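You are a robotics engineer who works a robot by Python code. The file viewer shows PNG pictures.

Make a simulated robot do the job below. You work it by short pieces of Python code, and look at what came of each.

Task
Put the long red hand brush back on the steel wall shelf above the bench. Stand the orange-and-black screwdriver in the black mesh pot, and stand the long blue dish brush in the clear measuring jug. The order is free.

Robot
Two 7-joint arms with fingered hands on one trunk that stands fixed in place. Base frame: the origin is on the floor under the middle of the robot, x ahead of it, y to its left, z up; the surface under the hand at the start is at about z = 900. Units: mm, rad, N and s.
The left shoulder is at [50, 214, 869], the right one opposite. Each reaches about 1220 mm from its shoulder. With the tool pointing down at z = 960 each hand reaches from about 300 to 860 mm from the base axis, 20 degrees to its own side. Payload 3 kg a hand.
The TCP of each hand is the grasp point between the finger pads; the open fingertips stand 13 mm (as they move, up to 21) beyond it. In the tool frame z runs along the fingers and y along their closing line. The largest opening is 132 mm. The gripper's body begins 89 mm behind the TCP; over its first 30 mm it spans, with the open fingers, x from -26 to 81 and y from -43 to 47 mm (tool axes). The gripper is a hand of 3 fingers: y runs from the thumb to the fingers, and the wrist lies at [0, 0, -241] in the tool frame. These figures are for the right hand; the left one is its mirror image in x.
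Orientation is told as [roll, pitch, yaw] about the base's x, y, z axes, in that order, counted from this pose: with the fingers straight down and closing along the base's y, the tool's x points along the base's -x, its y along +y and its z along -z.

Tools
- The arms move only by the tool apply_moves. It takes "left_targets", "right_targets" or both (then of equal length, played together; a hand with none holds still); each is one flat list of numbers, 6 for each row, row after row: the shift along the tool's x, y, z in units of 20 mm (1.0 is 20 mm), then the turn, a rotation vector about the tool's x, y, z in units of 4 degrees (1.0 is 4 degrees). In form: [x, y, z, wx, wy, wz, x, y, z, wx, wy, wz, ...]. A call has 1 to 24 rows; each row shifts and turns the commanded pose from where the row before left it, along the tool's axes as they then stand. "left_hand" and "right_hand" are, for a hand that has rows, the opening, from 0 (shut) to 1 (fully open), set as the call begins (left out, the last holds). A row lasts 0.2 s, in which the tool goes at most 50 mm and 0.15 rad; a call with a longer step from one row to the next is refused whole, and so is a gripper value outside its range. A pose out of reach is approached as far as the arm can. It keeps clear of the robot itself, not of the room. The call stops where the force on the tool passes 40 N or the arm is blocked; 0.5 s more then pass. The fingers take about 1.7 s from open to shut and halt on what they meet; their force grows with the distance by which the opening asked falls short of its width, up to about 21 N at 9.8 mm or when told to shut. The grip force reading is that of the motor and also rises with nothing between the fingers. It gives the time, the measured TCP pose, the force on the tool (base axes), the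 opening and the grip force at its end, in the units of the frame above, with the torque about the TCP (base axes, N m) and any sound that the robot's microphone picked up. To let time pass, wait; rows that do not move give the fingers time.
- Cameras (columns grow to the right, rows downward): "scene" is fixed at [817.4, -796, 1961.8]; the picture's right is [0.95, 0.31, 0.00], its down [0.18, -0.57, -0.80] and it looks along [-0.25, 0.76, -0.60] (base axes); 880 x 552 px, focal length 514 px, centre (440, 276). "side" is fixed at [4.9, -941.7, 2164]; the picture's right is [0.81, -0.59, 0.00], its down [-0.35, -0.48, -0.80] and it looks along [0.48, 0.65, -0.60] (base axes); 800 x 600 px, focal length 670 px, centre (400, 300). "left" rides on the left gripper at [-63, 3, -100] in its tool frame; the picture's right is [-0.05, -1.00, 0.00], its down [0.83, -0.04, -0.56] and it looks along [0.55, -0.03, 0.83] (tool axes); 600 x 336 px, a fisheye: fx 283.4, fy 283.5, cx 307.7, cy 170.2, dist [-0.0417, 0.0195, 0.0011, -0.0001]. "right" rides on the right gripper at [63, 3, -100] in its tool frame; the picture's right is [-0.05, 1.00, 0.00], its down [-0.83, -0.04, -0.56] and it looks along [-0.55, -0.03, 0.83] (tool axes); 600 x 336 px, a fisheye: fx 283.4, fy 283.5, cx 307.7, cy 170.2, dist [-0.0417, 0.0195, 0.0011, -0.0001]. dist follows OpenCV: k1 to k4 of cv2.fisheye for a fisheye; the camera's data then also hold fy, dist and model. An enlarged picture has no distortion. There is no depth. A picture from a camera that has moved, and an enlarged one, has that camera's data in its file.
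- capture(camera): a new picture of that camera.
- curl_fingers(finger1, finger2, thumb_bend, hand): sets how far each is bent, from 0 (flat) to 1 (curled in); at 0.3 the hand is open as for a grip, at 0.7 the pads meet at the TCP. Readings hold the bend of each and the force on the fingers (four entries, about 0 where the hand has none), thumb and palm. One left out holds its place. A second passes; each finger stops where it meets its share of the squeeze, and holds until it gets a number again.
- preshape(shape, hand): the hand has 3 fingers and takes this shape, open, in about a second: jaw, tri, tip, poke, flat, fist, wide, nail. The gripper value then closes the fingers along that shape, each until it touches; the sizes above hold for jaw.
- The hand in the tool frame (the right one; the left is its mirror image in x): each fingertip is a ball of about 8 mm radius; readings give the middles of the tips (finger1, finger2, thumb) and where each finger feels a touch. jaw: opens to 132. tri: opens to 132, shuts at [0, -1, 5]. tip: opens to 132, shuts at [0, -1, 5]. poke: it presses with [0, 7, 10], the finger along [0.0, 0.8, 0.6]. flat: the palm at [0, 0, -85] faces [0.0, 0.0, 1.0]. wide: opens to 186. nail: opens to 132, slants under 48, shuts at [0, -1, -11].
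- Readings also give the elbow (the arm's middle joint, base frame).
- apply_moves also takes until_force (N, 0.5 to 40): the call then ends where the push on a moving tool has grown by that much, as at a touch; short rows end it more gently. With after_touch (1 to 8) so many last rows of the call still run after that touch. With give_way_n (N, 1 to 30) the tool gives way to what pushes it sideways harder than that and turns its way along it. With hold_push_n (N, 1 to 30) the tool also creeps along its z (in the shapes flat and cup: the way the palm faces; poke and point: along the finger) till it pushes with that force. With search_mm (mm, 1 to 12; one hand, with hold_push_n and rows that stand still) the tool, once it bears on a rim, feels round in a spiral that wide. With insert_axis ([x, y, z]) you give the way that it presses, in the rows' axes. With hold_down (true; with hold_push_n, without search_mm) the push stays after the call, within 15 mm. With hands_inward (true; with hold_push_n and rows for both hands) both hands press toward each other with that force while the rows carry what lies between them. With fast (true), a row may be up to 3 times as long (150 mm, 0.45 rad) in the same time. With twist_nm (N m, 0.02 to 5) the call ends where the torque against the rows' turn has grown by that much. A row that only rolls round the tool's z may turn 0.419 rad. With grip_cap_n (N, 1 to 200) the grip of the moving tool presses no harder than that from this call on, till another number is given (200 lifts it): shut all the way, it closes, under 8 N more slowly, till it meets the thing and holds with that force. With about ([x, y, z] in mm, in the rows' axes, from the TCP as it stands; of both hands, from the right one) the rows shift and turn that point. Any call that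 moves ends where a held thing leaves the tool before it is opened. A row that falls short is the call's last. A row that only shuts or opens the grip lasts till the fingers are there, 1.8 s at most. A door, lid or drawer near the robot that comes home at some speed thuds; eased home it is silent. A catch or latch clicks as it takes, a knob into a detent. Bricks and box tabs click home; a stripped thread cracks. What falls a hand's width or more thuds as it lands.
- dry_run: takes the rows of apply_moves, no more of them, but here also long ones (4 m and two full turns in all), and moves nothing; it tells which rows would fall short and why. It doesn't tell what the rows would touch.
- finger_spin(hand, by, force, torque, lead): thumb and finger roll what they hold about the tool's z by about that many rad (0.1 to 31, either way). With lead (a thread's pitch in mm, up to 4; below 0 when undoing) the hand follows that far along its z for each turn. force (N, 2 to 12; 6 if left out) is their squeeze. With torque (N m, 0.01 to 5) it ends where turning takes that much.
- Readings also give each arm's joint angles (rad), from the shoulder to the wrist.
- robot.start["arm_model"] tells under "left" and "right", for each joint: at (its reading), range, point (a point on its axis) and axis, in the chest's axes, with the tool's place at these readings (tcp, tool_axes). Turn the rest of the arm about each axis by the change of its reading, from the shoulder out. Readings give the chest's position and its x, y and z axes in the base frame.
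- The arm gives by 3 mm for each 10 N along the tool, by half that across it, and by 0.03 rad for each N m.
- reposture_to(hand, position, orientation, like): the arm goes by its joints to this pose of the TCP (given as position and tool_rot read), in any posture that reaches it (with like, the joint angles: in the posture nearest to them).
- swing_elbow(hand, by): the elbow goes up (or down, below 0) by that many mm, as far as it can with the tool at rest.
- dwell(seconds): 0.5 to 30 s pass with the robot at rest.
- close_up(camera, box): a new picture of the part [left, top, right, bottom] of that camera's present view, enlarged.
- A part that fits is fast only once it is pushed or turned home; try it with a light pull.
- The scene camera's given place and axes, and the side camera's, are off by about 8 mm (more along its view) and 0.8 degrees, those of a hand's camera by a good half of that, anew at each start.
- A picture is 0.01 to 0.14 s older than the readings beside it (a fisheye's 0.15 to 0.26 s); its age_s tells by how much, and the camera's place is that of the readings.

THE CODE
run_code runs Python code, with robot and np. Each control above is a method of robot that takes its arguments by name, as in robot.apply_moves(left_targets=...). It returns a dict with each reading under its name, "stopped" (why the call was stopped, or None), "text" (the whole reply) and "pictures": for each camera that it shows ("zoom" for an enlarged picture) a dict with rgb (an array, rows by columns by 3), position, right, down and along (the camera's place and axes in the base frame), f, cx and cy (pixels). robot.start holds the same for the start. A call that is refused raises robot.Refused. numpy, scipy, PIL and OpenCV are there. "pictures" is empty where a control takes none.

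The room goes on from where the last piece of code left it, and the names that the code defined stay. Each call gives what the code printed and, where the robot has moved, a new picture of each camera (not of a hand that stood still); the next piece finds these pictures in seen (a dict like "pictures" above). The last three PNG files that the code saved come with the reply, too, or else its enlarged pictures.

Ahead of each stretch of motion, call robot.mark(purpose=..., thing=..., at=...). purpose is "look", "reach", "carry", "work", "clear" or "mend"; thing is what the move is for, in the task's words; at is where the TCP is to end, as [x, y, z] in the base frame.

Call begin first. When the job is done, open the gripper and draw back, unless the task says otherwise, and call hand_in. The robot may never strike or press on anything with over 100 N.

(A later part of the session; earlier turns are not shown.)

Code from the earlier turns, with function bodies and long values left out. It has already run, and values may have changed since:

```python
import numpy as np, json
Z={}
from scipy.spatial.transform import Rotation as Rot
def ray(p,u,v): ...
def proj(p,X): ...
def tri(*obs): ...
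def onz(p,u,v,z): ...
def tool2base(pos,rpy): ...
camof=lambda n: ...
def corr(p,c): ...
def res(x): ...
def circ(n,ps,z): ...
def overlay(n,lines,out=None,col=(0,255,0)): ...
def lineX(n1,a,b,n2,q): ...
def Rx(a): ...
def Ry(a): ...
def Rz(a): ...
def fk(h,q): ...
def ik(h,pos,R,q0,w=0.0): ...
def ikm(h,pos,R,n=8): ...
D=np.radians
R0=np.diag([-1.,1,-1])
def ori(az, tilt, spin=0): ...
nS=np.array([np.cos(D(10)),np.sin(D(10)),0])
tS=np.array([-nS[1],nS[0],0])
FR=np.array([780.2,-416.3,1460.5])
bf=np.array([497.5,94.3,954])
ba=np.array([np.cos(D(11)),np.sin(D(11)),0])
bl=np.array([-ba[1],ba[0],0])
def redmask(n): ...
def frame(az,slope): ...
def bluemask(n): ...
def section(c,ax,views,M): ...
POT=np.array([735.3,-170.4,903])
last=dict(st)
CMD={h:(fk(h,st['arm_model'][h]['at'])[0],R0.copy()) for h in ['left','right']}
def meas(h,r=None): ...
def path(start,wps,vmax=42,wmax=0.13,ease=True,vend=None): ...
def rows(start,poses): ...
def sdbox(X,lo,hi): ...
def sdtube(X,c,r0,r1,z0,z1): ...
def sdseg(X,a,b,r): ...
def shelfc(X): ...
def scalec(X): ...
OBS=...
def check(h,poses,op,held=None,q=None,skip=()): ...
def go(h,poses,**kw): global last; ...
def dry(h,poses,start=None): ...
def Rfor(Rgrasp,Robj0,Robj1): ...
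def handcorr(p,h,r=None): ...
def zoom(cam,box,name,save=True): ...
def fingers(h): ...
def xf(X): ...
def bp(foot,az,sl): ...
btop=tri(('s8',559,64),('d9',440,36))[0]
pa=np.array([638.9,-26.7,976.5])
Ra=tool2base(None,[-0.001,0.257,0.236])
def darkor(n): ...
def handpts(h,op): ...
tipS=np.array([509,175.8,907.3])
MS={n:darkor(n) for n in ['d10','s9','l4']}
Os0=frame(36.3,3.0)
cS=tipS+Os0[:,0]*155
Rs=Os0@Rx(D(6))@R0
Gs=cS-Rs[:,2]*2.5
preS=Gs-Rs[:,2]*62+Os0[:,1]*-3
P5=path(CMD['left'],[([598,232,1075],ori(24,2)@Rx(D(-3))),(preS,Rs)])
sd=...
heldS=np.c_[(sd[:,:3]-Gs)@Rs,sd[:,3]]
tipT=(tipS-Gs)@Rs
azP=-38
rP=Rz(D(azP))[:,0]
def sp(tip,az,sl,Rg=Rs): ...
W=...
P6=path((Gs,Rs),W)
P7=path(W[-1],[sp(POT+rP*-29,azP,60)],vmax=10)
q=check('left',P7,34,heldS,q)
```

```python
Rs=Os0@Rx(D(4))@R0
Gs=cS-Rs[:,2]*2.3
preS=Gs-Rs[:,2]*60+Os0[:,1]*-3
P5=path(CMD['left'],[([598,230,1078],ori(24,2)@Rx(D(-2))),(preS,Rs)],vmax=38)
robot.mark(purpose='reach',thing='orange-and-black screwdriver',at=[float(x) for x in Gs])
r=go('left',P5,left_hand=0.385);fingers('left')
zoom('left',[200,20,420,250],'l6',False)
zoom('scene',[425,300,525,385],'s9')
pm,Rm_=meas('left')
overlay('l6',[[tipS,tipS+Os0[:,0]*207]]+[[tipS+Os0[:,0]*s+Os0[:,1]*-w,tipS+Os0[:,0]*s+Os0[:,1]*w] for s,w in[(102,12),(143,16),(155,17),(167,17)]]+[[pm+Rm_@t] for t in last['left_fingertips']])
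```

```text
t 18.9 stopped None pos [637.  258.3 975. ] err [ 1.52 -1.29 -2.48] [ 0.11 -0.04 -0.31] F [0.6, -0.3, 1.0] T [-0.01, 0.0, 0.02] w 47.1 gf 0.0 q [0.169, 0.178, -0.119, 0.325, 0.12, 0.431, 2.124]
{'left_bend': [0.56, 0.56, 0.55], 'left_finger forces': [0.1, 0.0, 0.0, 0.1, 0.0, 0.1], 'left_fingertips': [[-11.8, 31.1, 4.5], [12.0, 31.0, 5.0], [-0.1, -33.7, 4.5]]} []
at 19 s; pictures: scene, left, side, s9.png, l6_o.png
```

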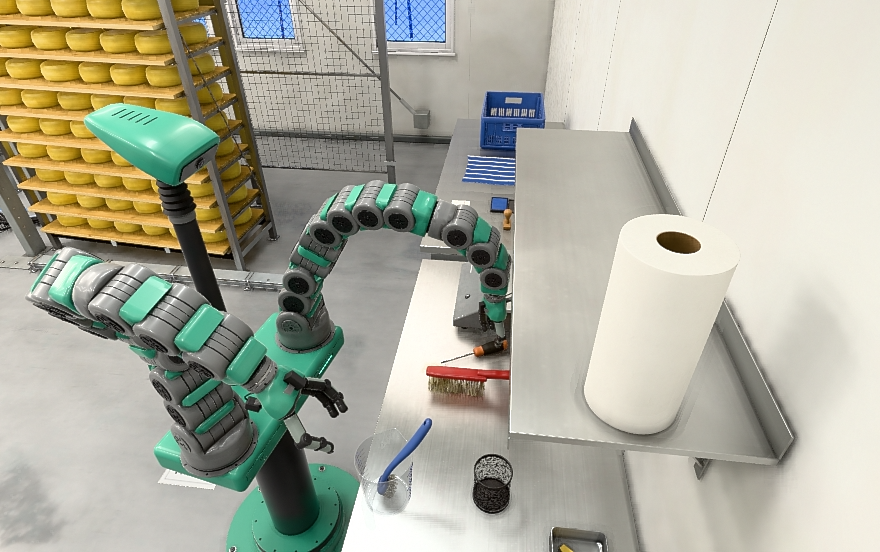

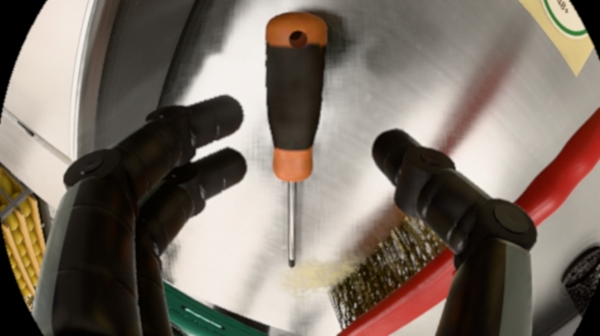

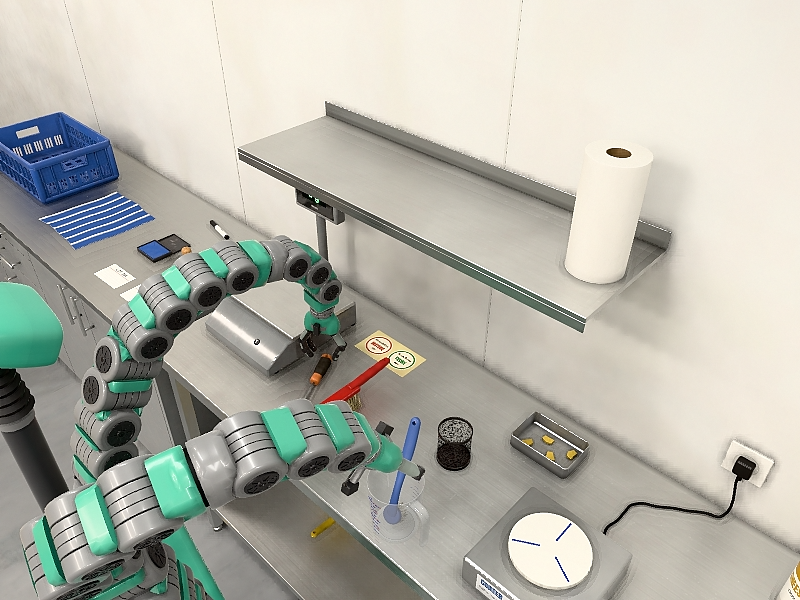

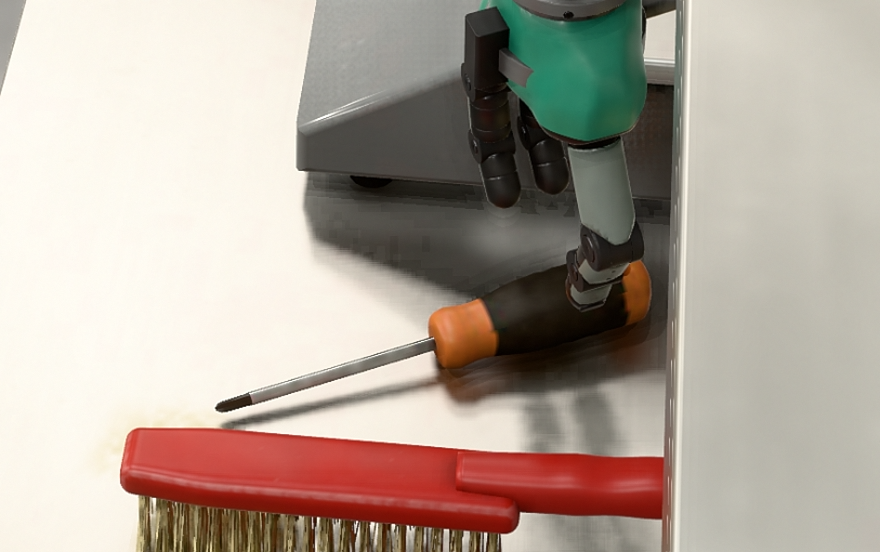

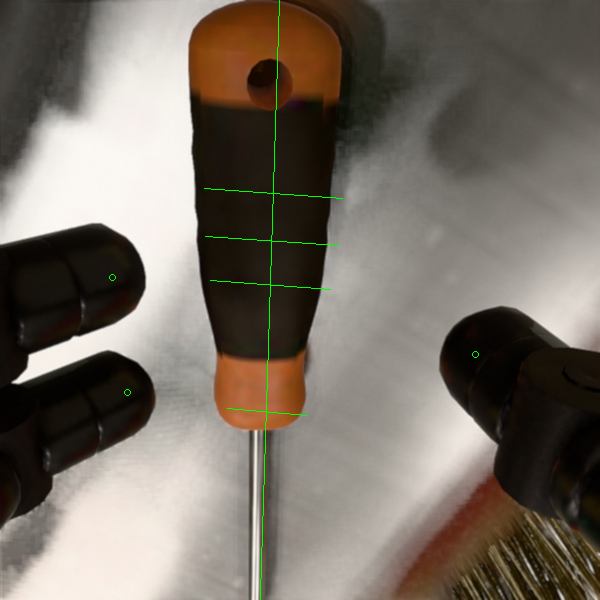

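```python
Gs=Gs+Os0[:,1]*2.2+[0,0,0.5];print(Gs)
r=go('left',path(CMD['left'],[(Gs,Rs)],vmax=22),until_force=None) if False else go('left',path(CMD['left'],[(Gs,Rs)],vmax=22))
if np.linalg.norm(r['left_force'])<6:
    r=go('left',[CMD['left']]*8,left_hand=0.0);fingers('left')
zoom('left',[200,20,420,250],'l6')
zoom('scene',[425,300,525,385],'s9')
```

```text
[632.44 269.01 918.2 ]
t 20.3 stopped None pos [632.8 268.8 917.5] err [ 0.36 -0.21 -0.7 ] [-0.06 -0.09 -0.32] F [1.4, -0.2, -0.4] T [0.0, -0.01, -0.03] w 51.3 gf 0.1 q [0.171, 0.192, -0.12, 0.36, 0.126, 0.372, 2.108]
t 22.9 stopped None pos [632.8 268.7 917.7] err [ 0.36 -0.31 -0.5 ] [ 0.01 -0.18 -0.21] F [-0.3, 0.1, -0.8] T [0.04, -0.01, 0.0] w 28.7 gf 21.0 q [0.171, 0.19, -0.12, 0.36, 0.126, 0.372, 2.11]
{'left_bend': [0.61, 0.62, 0.62], 'left_finger forces': [10.3, 9.0, 0.0, 0.0, 19.6, 0.0], 'left_fingertips': [[-12.3, 23.3, 5.6], [12.8, 21.8, 5.0], [0.1, -19.7, 3.0]], 'left_touch': [[-11.9, 17.5, 5.0], [10.7, 17.4, 4.7], [0.4, -14.4, 3.0]]} []
at 23 s; pictures: scene, left, side, l6.png, s9.png
```

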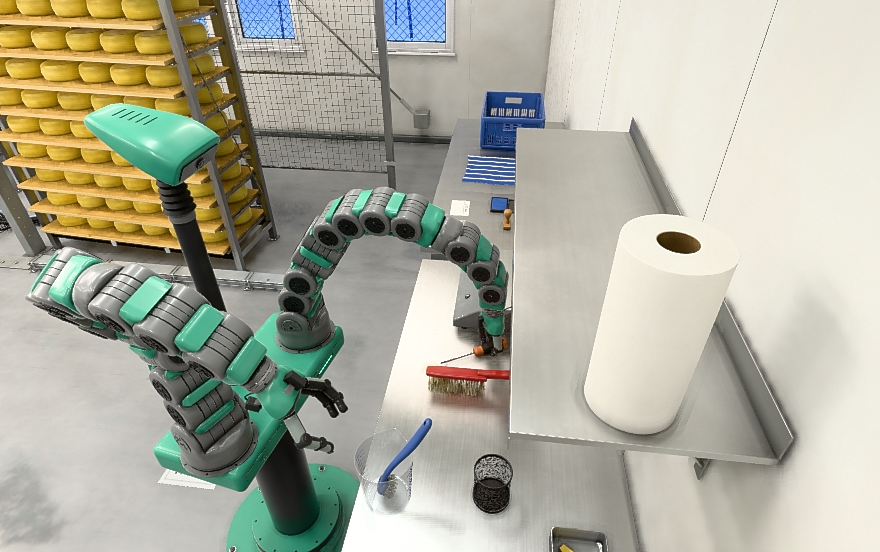

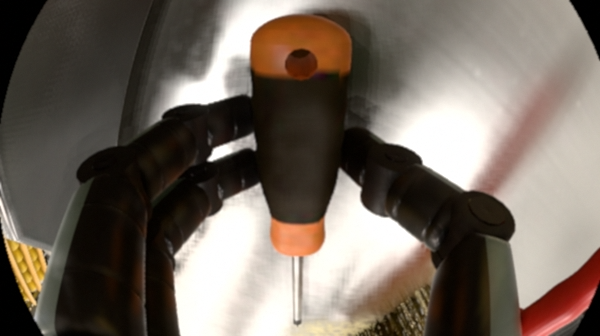

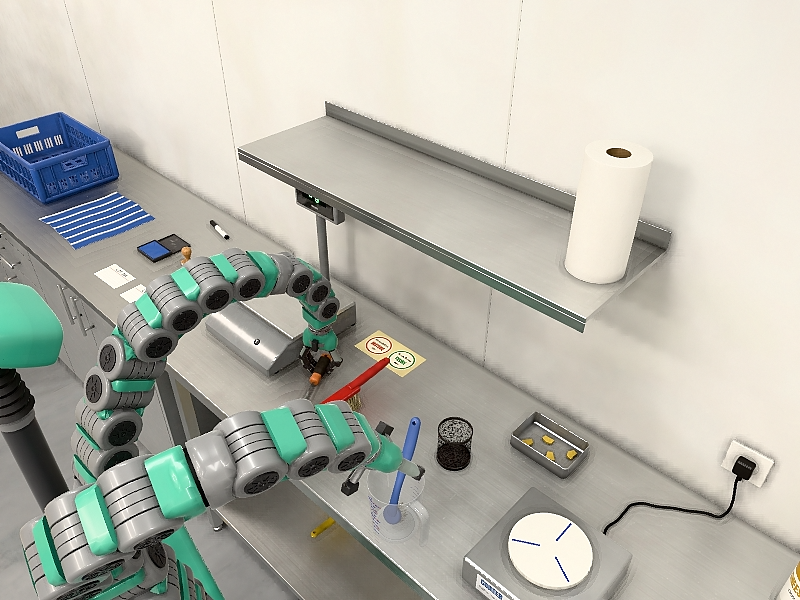

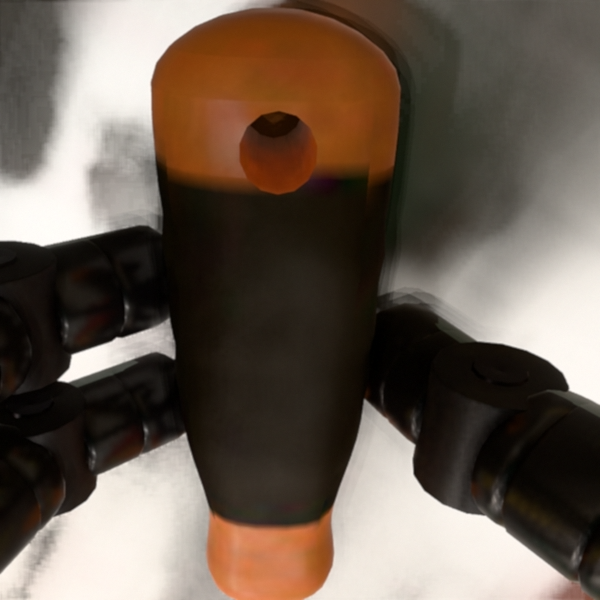

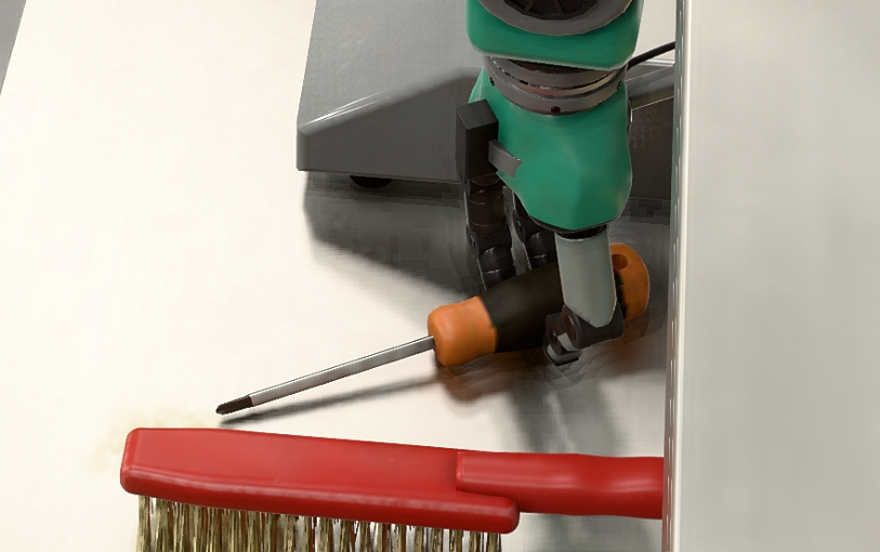

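```python
Z['la']=handcorr(seen['left'],'left')
pm,Rm_=meas('left')
tp,e=tri(('s9',216,411),('la',297,325));print(tp,e)
tipS2=onz('s9',216,411,906.5);print(tipS2)
sd=np.array([[*(tipS2+frame(37,3.2)[:,0]*s),r] for s,r in [(2,2),(25,3),(50,3),(75,3),(95,3),(110,13),(125,12.5),(145,16),(165,17),(192,15)]])
heldS=np.c_[(sd[:,:3]-pm)@Rm_,sd[:,3]];tipT=(tipS2-pm)@Rm_;print(tipT)
Os0=frame(37,3.2)
azP=-40;rP=Rz(D(azP))[:,0]
def sp(tip,az,sl):
    R=Rfor(Rs,Os0,frame(az,sl));return (np.array(tip,float)-R@tipT,R)
W=[(Gs-Rs[:,2]*50,Rs),([635,205,1075],Rfor(Rs,Os0,frame(24,20))),([690,20,1165],Rfor(Rs,Os0,frame(-12,50))),sp(POT+rP*-5+[0,0,122],azP,61)]
P6=path(CMD['left'],W);q=check('left',P6,34,heldS);t=dry('left',P6);print(t)
EP=sp(POT+rP*-29,azP,60)[0]
if 'every row is in reach' in t:
    robot.mark(purpose='carry',thing='orange-and-black screwdriver',at=[float(x) for x in EP])
    r=go('left',P6);fingers('left')
    zoom('scene',[440,410,540,520],'s10');zoom('side',[410,350,510,480],'d11');zoom('left',[200,180,400,336],'l7')
```

```text
[508.99 175.23 908.67] [1.94 1.94]
[510.01 175.32 906.5 ]
[154.61  -3.29   2.49]
19 rows; ik err 0.0 q [-0.63  0.18  0.12  0.31  0.    0.09  1.28] {('hand', 'bench'): (22, 0), ('hand', 'scale'): (16, 0), ('hand', 'red'): (63, 0), ('held', 'bench'): (17, 0), ('held', 'scale'): (41, 0), ('held', 'red'): (45, 1), ('held', 'pot'): (28, 16)}
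every row is in reach
left fingertips at the last pose, as now bent (base frame): [[810.0, -201.0, 1170.0], [800.0, -194.0, 1149.0], [778.0, -231.0, 1158.0]]
t 27.2 stopped None pos [ 787.9 -213.3 1160.5] err [-0.34 -0.08 -0.81] [0.02 0.06 0.24] F [0.4, 0.7, -1.7] T [-0.01, 0.01, -0.03] w 26.7 gf 21.3 q [-0.637, 0.183, 0.127, 0.316, -0.017, 0.087, 1.293]
{'left_bend': [0.61, 0.62, 0.63], 'left_finger forces': [9.7, 8.9, 0.0, 0.0, 18.7, 0.1], 'left_fingertips': [[-12.0, 22.4, 4.7], [11.8, 21.3, 5.6], [0.1, -21.8, 4.3]], 'left_touch': [[-12.7, 16.3, 5.0], [10.7, 16.2, 5.4], [0.3, -15.4, 4.2]]} []
at 27 s; pictures: scene, left, side, s10.png, d11.png, l7.png
```

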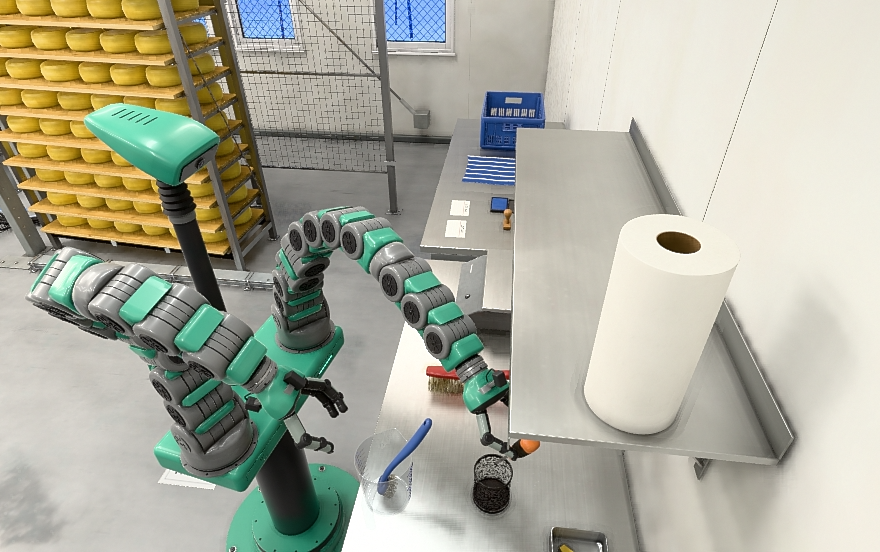

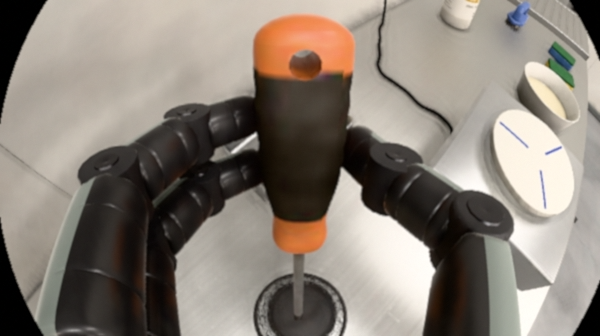

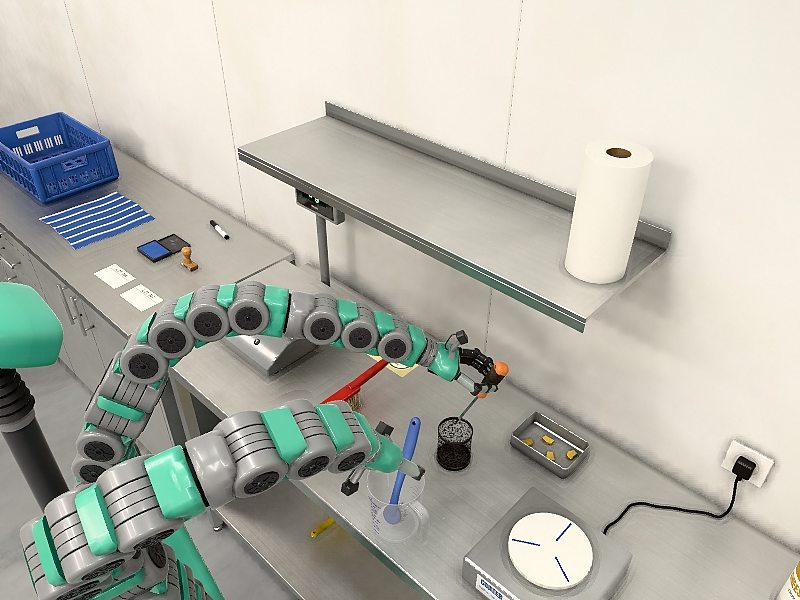

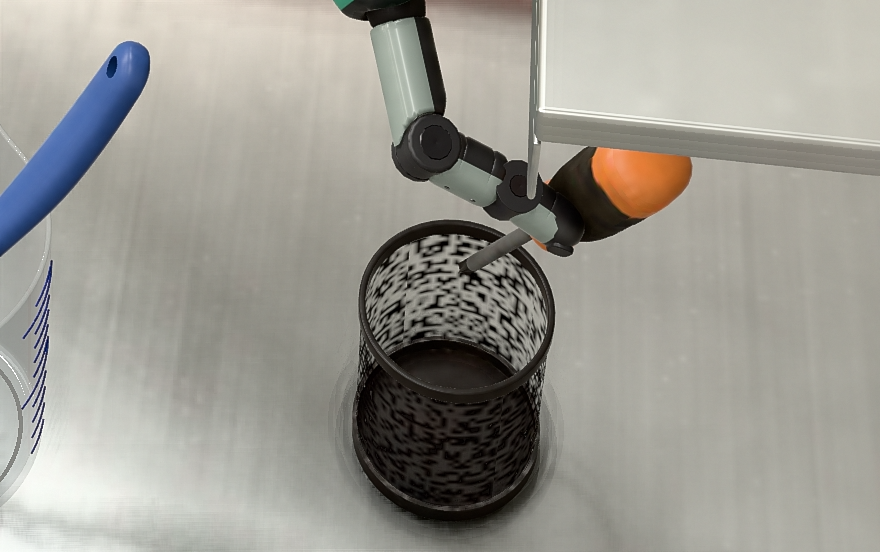

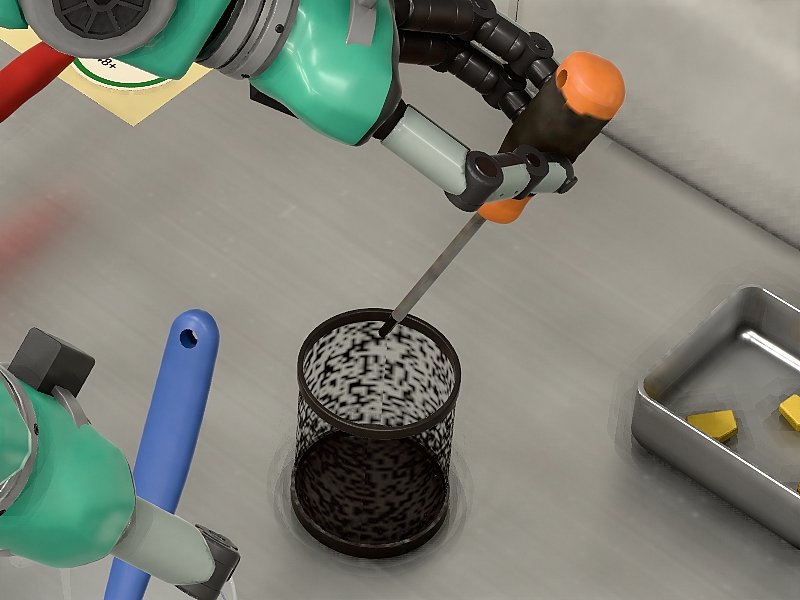

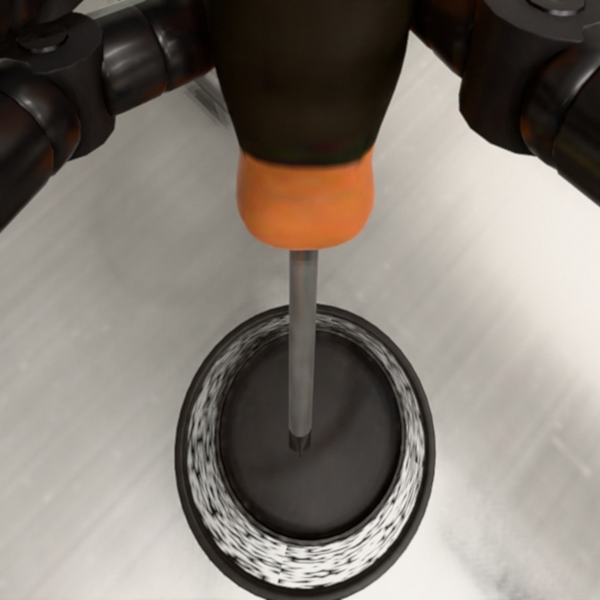

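```python
pm,Rm_=meas('left')
tp,e=tri(('s10',459,271),('d11',382,336));print('tip',tp,e,'model',pm+Rm_@tipT, 'l7',onz('l7',300,456,tp[2]))
top,e=tri(('s10',648,170),('d11',598,80));print('top',top,e)
v=top-tp;print('az',np.degrees(np.arctan2(v[1],v[0])),'slope',np.degrees(np.arcsin(v[2]/np.linalg.norm(v))),np.linalg.norm(v))
print('hub',pm+Rm_@heldS[-1,:3])
for z in (997,1000): print(z,circ('s10',[(359,305),(555,315),(447,220),(462,402)],z),circ('d11',[(297,370),(461,376),(378,308),(383,438)],z),circ('l7',[(175,455),(436,455),(303,304),(220,570),(395,572)],z))
print('inner',circ('l7',[(187,455),(424,455),(303,314),(305,588)],999),'floor',circ('l7',[(220,440),(400,440),(310,332),(310,538)],903))
```

```text
tip [ 733.65 -171.43 1024.85] [0.17 0.17] model [ 730.79 -167.46 1024.27] l7 [ 733.44 -166.07 1024.85]
top [ 802.81 -227.93 1199.08] [0.66 0.66]
az -39.24955862809353 slope 62.86111688462146 195.78701830113178
hub [ 803.3  -226.8  1191.85]
997 (array([ 734.11, -170.09]), np.float64(41.4413445572014)) (array([ 734.99, -170.04]), np.float64(41.92998028425331)) (array([ 733.86, -167.82]), np.float64(41.88456945776668))
1000 (array([ 734.36, -172.02]), np.float64(41.31312903441198)) (array([ 733.1 , -172.04]), np.float64(41.821854025367315)) (array([ 733.96, -167.98]), np.float64(41.3977392605073))
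inner (array([ 734.88, -168.17]), np.float64(37.612889448451995)) floor (array([ 734.47, -167.12]), np.float64(39.53839804661778))
at 27 s; pictures: none, as the robot has not moved
```

```python
POT=np.array([734.4,-170.5,903]);azP=-39.3;rP=Rz(D(azP))[:,0]
pc,Rc=CMD['left'];tipT=(tp-pm)@Rm_;Os1=frame(-39.3,62.9)
def sp(tip,az,sl):
    R=Rfor(Rc,Os1,frame(az,sl));return (np.array(tip,float)-R@tipT,R)
P7=path(CMD['left'],[sp(POT+rP*-17+[0,0,65],azP,62),sp(POT+rP*-30+[0,0,12],azP,61)],vmax=26)
q=check('left',P7,30,heldS);t=dry('left',P7);print(t)
r=go('left',P7)
print('force',r['left_force'])
if not r['stopped']:
    p0,R1=CMD['left']
    r=go('left',[(p0-[0,0,z],R1) for z in (4,7,9,11,13,15,17,19)],until_force=2.0);fingers('left')
pm,Rm_=meas('left');print('tip',pm+Rm_@tipT)
zoom('scene',[440,410,540,520],'s10');zoom('side',[410,370,510,480],'d11');zoom('left',[170,150,430,336],'l7')
```

```text
7 rows; ik err 0.0 q [-0.63  0.19  0.16  0.39 -0.05 -0.01  1.25] {('held', 'pot'): (1, 6), ('hand', 'blue'): (43, 5), ('arm', 'blue'): (43, 6), ('held', 'bench'): (14, 6), ('hand', 'pot'): (29, 6)}
every row is in reach
left fingertips at the last pose, as now bent (base frame): [[790.0, -185.0, 1057.0], [780.0, -178.0, 1036.0], [759.0, -215.0, 1045.0]]
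t 29.0 stopped None pos [ 770.6 -195.5 1048.1] err [ 2.04  0.89 -0.28] [0.15 0.01 0.06] F [-0.2, 0.3, -1.3] T [0.02, 0.05, -0.04] w 26.7 gf 21.4 q [-0.625, 0.19, 0.162, 0.391, -0.031, -0.007, 1.225]
force [-0.2, 0.3, -1.3]
t 30.4 stopped stopped in row 5 (left hand): the force on the tool changed by as much as was asked; the commanded pose now lies on the row's line, as far along as the tool got pos [ 768.3 -195.7 1039.3] err [-0.26  0.69  9.92] [ 0.25 -0.    0.09] F [0.4, -1.1, 0.9] T [0.02, -0.01, -0.04] w 26.5 gf 21.0 q [-0.625, 0.192, 0.164, 0.394, -0.03, -0.012, 1.222]
{'left_bend': [0.61, 0.62, 0.63], 'left_finger forces': [9.5, 9.2, 0.0, 0.1, 18.9, 0.1], 'left_fingertips': [[-12.0, 22.4, 4.7], [11.8, 21.3, 5.6], [0.1, -21.8, 4.3]], 'left_touch': [[-11.7, 17.2, 5.6], [11.1, 16.1, 5.0], [0.2, -14.7, 3.7]]} []
tip [ 710.85 -150.31  906.12]
at 30 s; pictures: scene, left, side, s10.png, d11.png, l7.png
```

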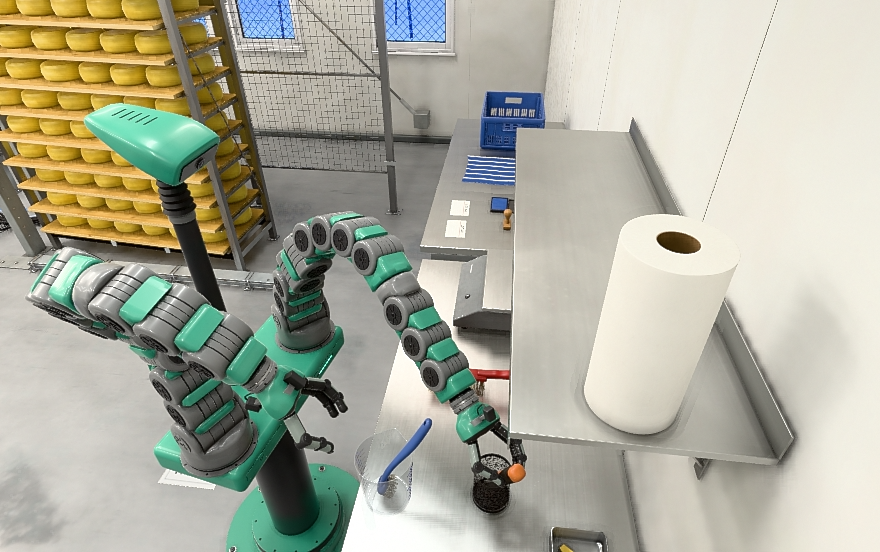

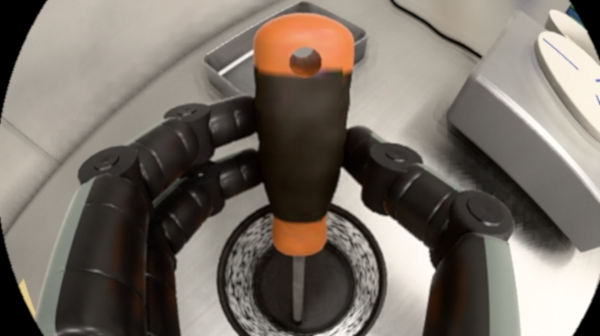

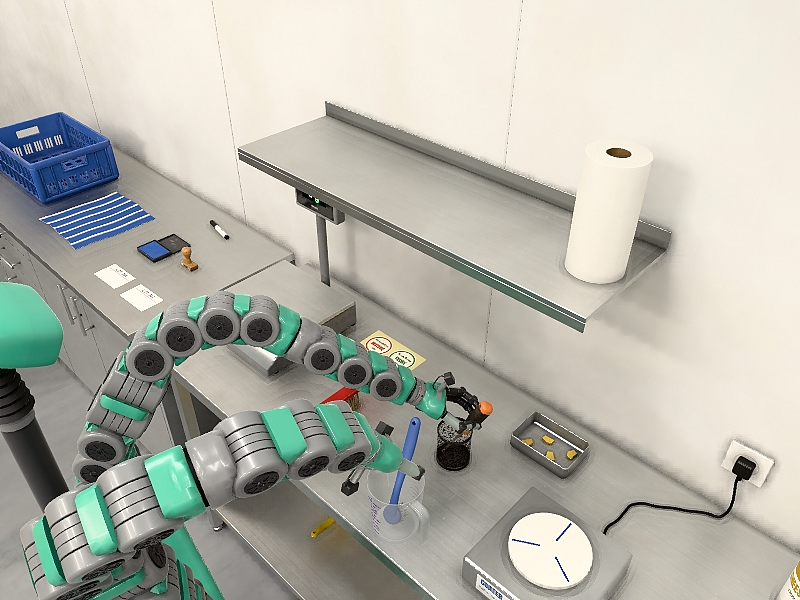

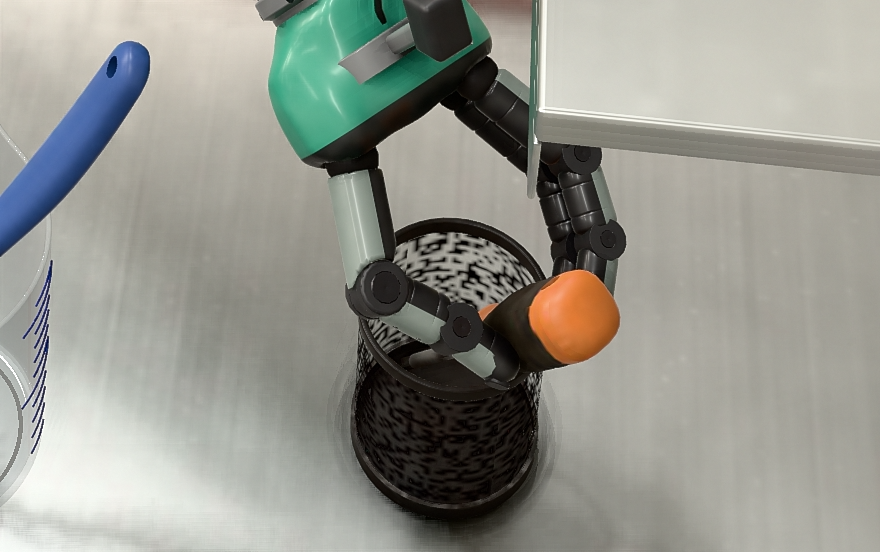

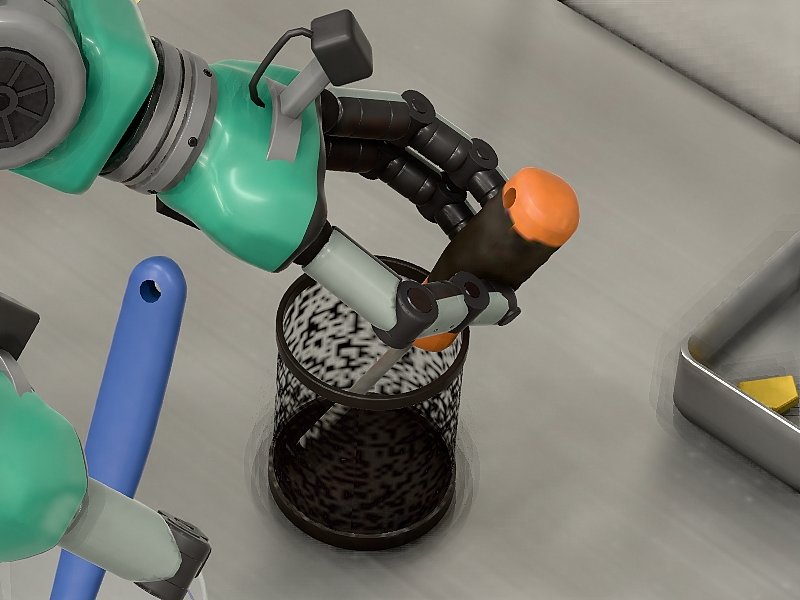

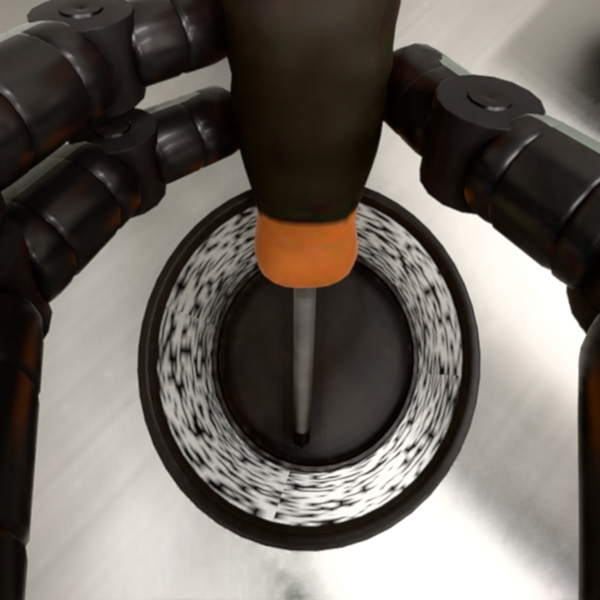

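```python
OBS['sd']=lambda X:sdseg(X,[750,-182,990],[792,-216,1082],18)
OBS['red']=lambda X:np.minimum(np.minimum(sdbox(np.c_[(X-bf)@ba,(X-bf)@bl,X[:,2]],[0,-17,943],[160,17,963]),sdbox(np.c_[(X-bf)@ba,(X-bf)@bl,X[:,2]],[0,-24,900],[158,24,940])),sdseg(X,[635,119.5,962],[770,145,968],11.5))
Or0=frame(10.5,0)
hc0=np.array([679.5,127.7,964.3]);ha=frame(10.3,3)[:,0]
cR=hc0+ha*(178-185);print(cR)
for al in (58,62,66,70):
    Rr=ori(10.3-90,al,90);Rr=frame(10.3,2)@frame(10.3,0).T@Rr
    Gr=cR-Rr[:,2]*2.5
    q,e=ik('left',Gr,Rr,np.array([0.3,0.15,0.2,0.4,-0.8,0.4,1.0]),0.05)
    print(al,'y',Rr[:,1],'pick err',round(e,1));check('left',[(Gr,Rr)],52,q=q)
    for dep in (65,80):
        Rp=Rz(D(89.7))@Rr;X=FR+nS*dep+tS*748+[0,0,Gr[2]-900]
        q2,e=ik('left',X,Rp,np.array([0.17,0.1,0,0.05,0,0.5,0]),0.05);q3,e3=ik('left',X+[0,0,25],Rp,q2,0.05)
        print('   place',dep,X,round(e,1),q2,'hover',round(e3,1),q3)
```

```text
[672.62 126.45 963.93]
58 y [ 0.07 -0.53  0.85] pick err 0.0
1 rows; ik err 0.0 q [-0.35  0.19  0.6   0.29  0.06  0.42 -1.88] {('arm', 'scale'): (40, 0), ('hand', 'bench'): (25, 0), ('hand', 'scale'): (59, 0), ('hand', 'red'): (12, 0)}
   place 65 [ 714.32  331.62 1525.76] 0.0 [ 0.18  0.16 -0.01  0.02 -0.02  0.53 -0.02] hover 7.6 [ 0.17  0.21 -0.   -0.07 -0.03  0.59 -0.03]
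   place 80 [ 729.1   334.23 1525.76] 0.0 [ 0.17  0.22 -0.   -0.07 -0.03  0.59 -0.03] hover 12.0 [ 0.17  0.21 -0.   -0.07 -0.03  0.58 -0.03]
62 y [ 0.05 -0.47  0.88] pick err 0.0
1 rows; ik err 0.0 q [-0.34  0.2   0.62  0.29  0.13  0.43 -1.94] {('arm', 'scale'): (25, 0), ('hand', 'bench'): (23, 0), ('hand', 'scale'): (50, 0), ('hand', 'red'): (12, 0)}
   place 65 [ 714.32  331.62 1525.61] 0.0 [ 0.18  0.11 -0.01  0.1  -0.01  0.44 -0.02] hover 0.0 [ 0.17  0.16 -0.    0.01 -0.02  0.51 -0.02]
   place 80 [ 729.1   334.23 1525.61] 0.0 [ 0.18  0.14 -0.01  0.08 -0.01  0.45 -0.02] hover 0.4 [ 0.17  0.21 -0.   -0.07 -0.02  0.57 -0.03]
66 y [ 0.04 -0.41  0.91] pick err 0.0
1 rows; ik err 0.0 q [-0.19  0.23  0.53  0.32  0.34  0.43 -2.06] {('arm', 'scale'): (9, 0), ('hand', 'bench'): (18, 0), ('hand', 'scale'): (43, 0), ('hand', 'red'): (12, 0)}
   place 65 [ 714.32  331.62 1525.45] 0.0 [ 0.18  0.08 -0.    0.16 -0.01  0.37 -0.02] hover 0.0 [ 0.18  0.11 -0.    0.1  -0.01  0.42 -0.02]
   place 80 [ 729.1   334.23 1525.45] 0.0 [ 0.18  0.1  -0.    0.14 -0.01  0.38 -0.02] hover 0.0 [ 0.17  0.13 -0.    0.07 -0.02  0.43 -0.02]
70 y [ 0.03 -0.34  0.94] pick err 0.0
1 rows; ik err 0.0 q [-0.3   0.23  0.62  0.29  0.29  0.46 -2.07] {('arm', 'scale'): (-7, 0), ('hand', 'bench'): (14, 0), ('hand', 'scale'): (36, 0), ('hand', 'red'): (11, 0)}
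   place 65 [ 714.32  331.62 1525.29] 0.0 [ 0.18  0.06 -0.    0.2  -0.01  0.31 -0.02] hover 0.0 [ 0.18  0.08 -0.    0.16 -0.01  0.35 -0.02]
   place 80 [ 729.1   334.23 1525.29] 0.0 [ 0.18  0.08 -0.    0.19 -0.01  0.31 -0.02] hover 0.0 [ 0.18  0.1  -0.    0.14 -0.01  0.36 -0.02]
at 30 s; pictures: none, as the robot has not moved
```

```python
al=63
Rr=frame(10.3,2)@frame(10.3,0).T@ori(10.3-90,al,90)
Gr=cR-Rr[:,2]*2.5
preR=Gr-Rr[:,2]*58
p0,R1=CMD['left']
back=p0-R1[:,2]*75
robot.mark(purpose='clear',thing='orange-and-black screwdriver',at=[float(x) for x in back])
r=go('left',[CMD['left']],left_hand=0.44);fingers('left')
zoom('side',[410,370,510,480],'d11');zoom('left',[170,0,430,336],'l7')
from scipy.spatial.transform import Slerp
SL=Slerp([0,1],Rot.from_matrix([R1,Rr]));print(np.degrees(Rot.from_matrix(R1.T@Rr).magnitude()))
P8=path(CMD['left'],[(back,R1),([690,-20,1100],SL(0.3).as_matrix()),([668,130,1085],SL(0.72).as_matrix()),(preR+[0,8,28],SL(0.95).as_matrix()),(preR,Rr)],vmax=40,wmax=0.135)
q=check('left',P8,58)
```

```text
t 31.8 stopped None pos [ 768.4 -195.7 1039.5] err [0.1 0.  0.2] [-0.08 -0.09 -0.  ] F [0.0, -0.4, 0.9] T [-0.02, -0.01, -0.01] w 56.2 gf 0.0 q [-0.625, 0.192, 0.164, 0.394, -0.03, -0.014, 1.222]
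{'left_bend': [0.53, 0.53, 0.53], 'left_finger forces': [0.0, 0.1, 0.0, 0.1, 0.1, 0.0], 'left_fingertips': [[-11.6, 36.1, 5.6], [12.3, 36.6, 5.0], [-0.1, -37.3, 4.3]]} []
115.13917803093736
19 rows; ik err 0.0 q [-0.29  0.19  0.62  0.26  0.12  0.48 -1.94] {('arm', 'blue'): (43, 0), ('hand', 'pot'): (30, 0), ('hand', 'blue'): (30, 1), ('hand', 'sd'): (14, 0), ('hand', 'red'): (40, 18), ('hand', 'scale'): (24, 18), ('arm', 'scale'): (30, 18), ('hand', 'bench'): (46, 18)}
at 32 s; pictures: scene, left, side, d11.png, l7.png
```

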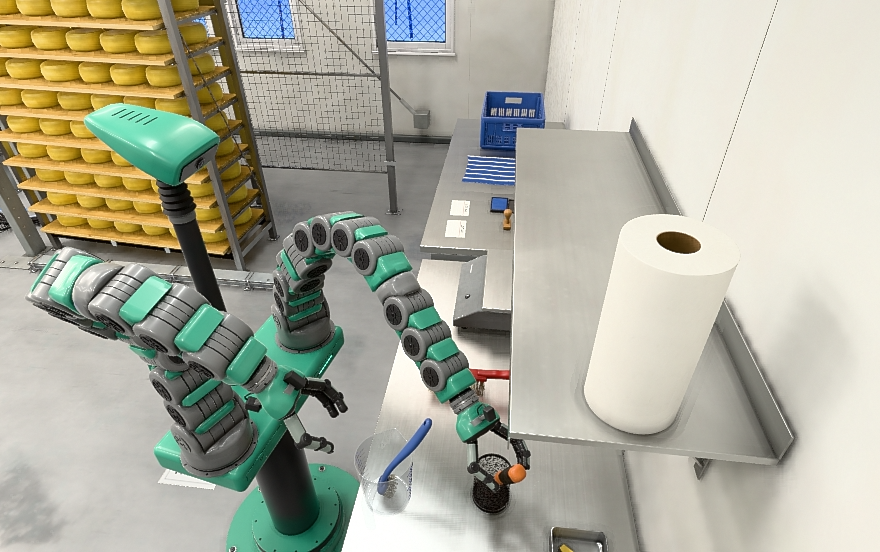

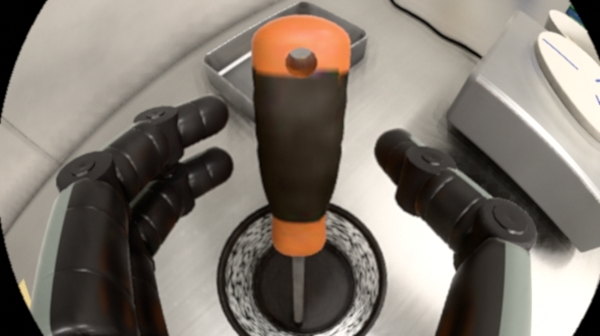

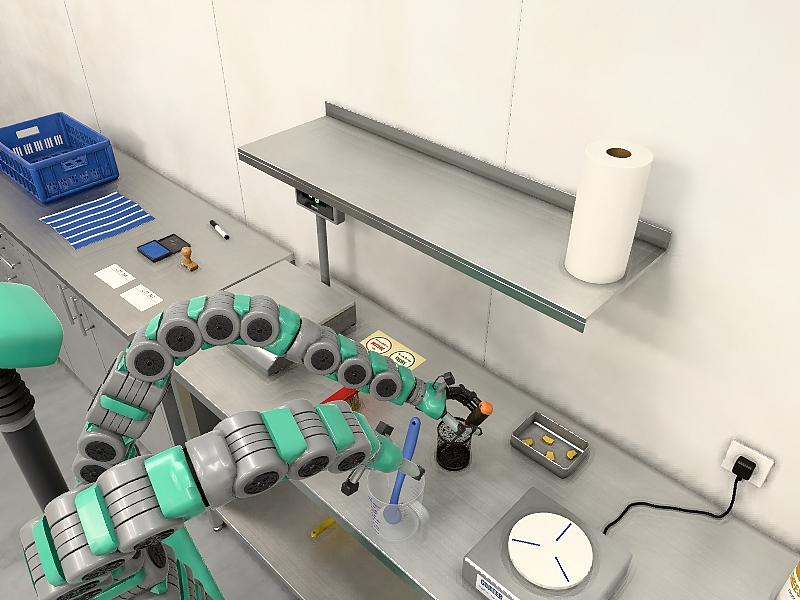

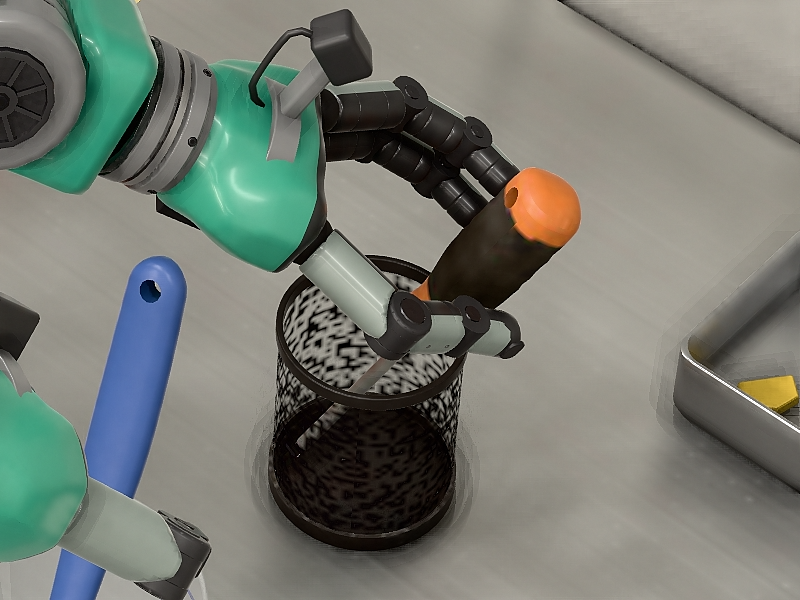

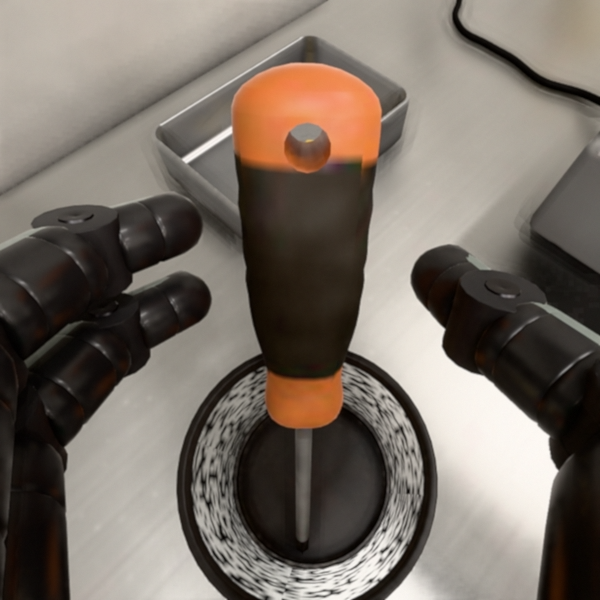

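```python
Pa=path(CMD['left'],[(back,R1)],vmax=32)
Pb=path((back,R1),[([690,-20,1103],SL(0.3).as_matrix()),([668,130,1088],SL(0.72).as_matrix()),(preR+[0,6,30],SL(0.96).as_matrix()),(preR,Rr)],vmax=40,wmax=0.135)
q=check('left',Pa+Pb,58);t=dry('left',Pa+Pb);print(t)
if 'every row is in reach' in t:
    r=go('left',Pa)
    robot.mark(purpose='reach',thing='long red hand brush',at=[float(x) for x in Gr])
    r=go('left',Pb);fingers('left')
    check('left',path(meas('left'),[(Gr,Rr)],vmax=12),56)
    zoom('scene',[415,300,525,410],'s11');zoom('side',[280,300,420,440],'d12')
```

```text
21 rows; ik err 0.0 q [-0.29  0.19  0.62  0.26  0.11  0.48 -1.93] {('arm', 'blue'): (45, 0), ('hand', 'pot'): (28, 0), ('hand', 'blue'): (28, 3), ('hand', 'sd'): (12, 0), ('hand', 'red'): (40, 20), ('arm', 'scale'): (30, 20), ('hand', 'scale'): (24, 20), ('hand', 'bench'): (46, 20)}
every row is in reach
left fingertips at the last pose, as now bent (base frame): [[654.0, 156.0, 1020.0], [678.0, 160.0, 1021.0], [662.0, 191.0, 955.0]]
t 33.0 stopped None pos [ 717.2 -158.6 1079.7] err [1.38 0.11 1.64] [-0.09 -0.15  0.05] F [-0.6, -0.4, 0.7] T [0.02, -0.04, 0.02] w 56.5 gf 0.1 q [-0.559, 0.126, 0.138, 0.452, -0.005, -0.023, 1.22]
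t 37.1 stopped None pos [663.4 179.8 990.7] err [ 1.36  0.48 -0.68] [-0.22  0.13  0.04] F [-0.3, 0.8, 0.1] T [-0.02, 0.02, 0.01] w 56.7 gf 0.1 q [-0.157, 0.211, 0.534, 0.297, 0.255, 0.468, -1.99]
{'left_bend': [0.53, 0.52, 0.53], 'left_finger forces': [0.0, 0.0, 0.0, 0.0, 0.0, 0.0], 'left_fingertips': [[-11.8, 37.2, 4.9], [12.3, 36.6, 5.0], [-0.3, -37.8, 5.3]]} []
7 rows; ik err 0.0 q [-0.23  0.21  0.55  0.31  0.26  0.42 -2.  ] {('arm', 'scale'): (21, 6), ('hand', 'bench'): (21, 6), ('hand', 'scale'): (24, 0), ('hand', 'red'): (12, 5)}
at 37 s; pictures: scene, left, side, s11.png, d12.png
```

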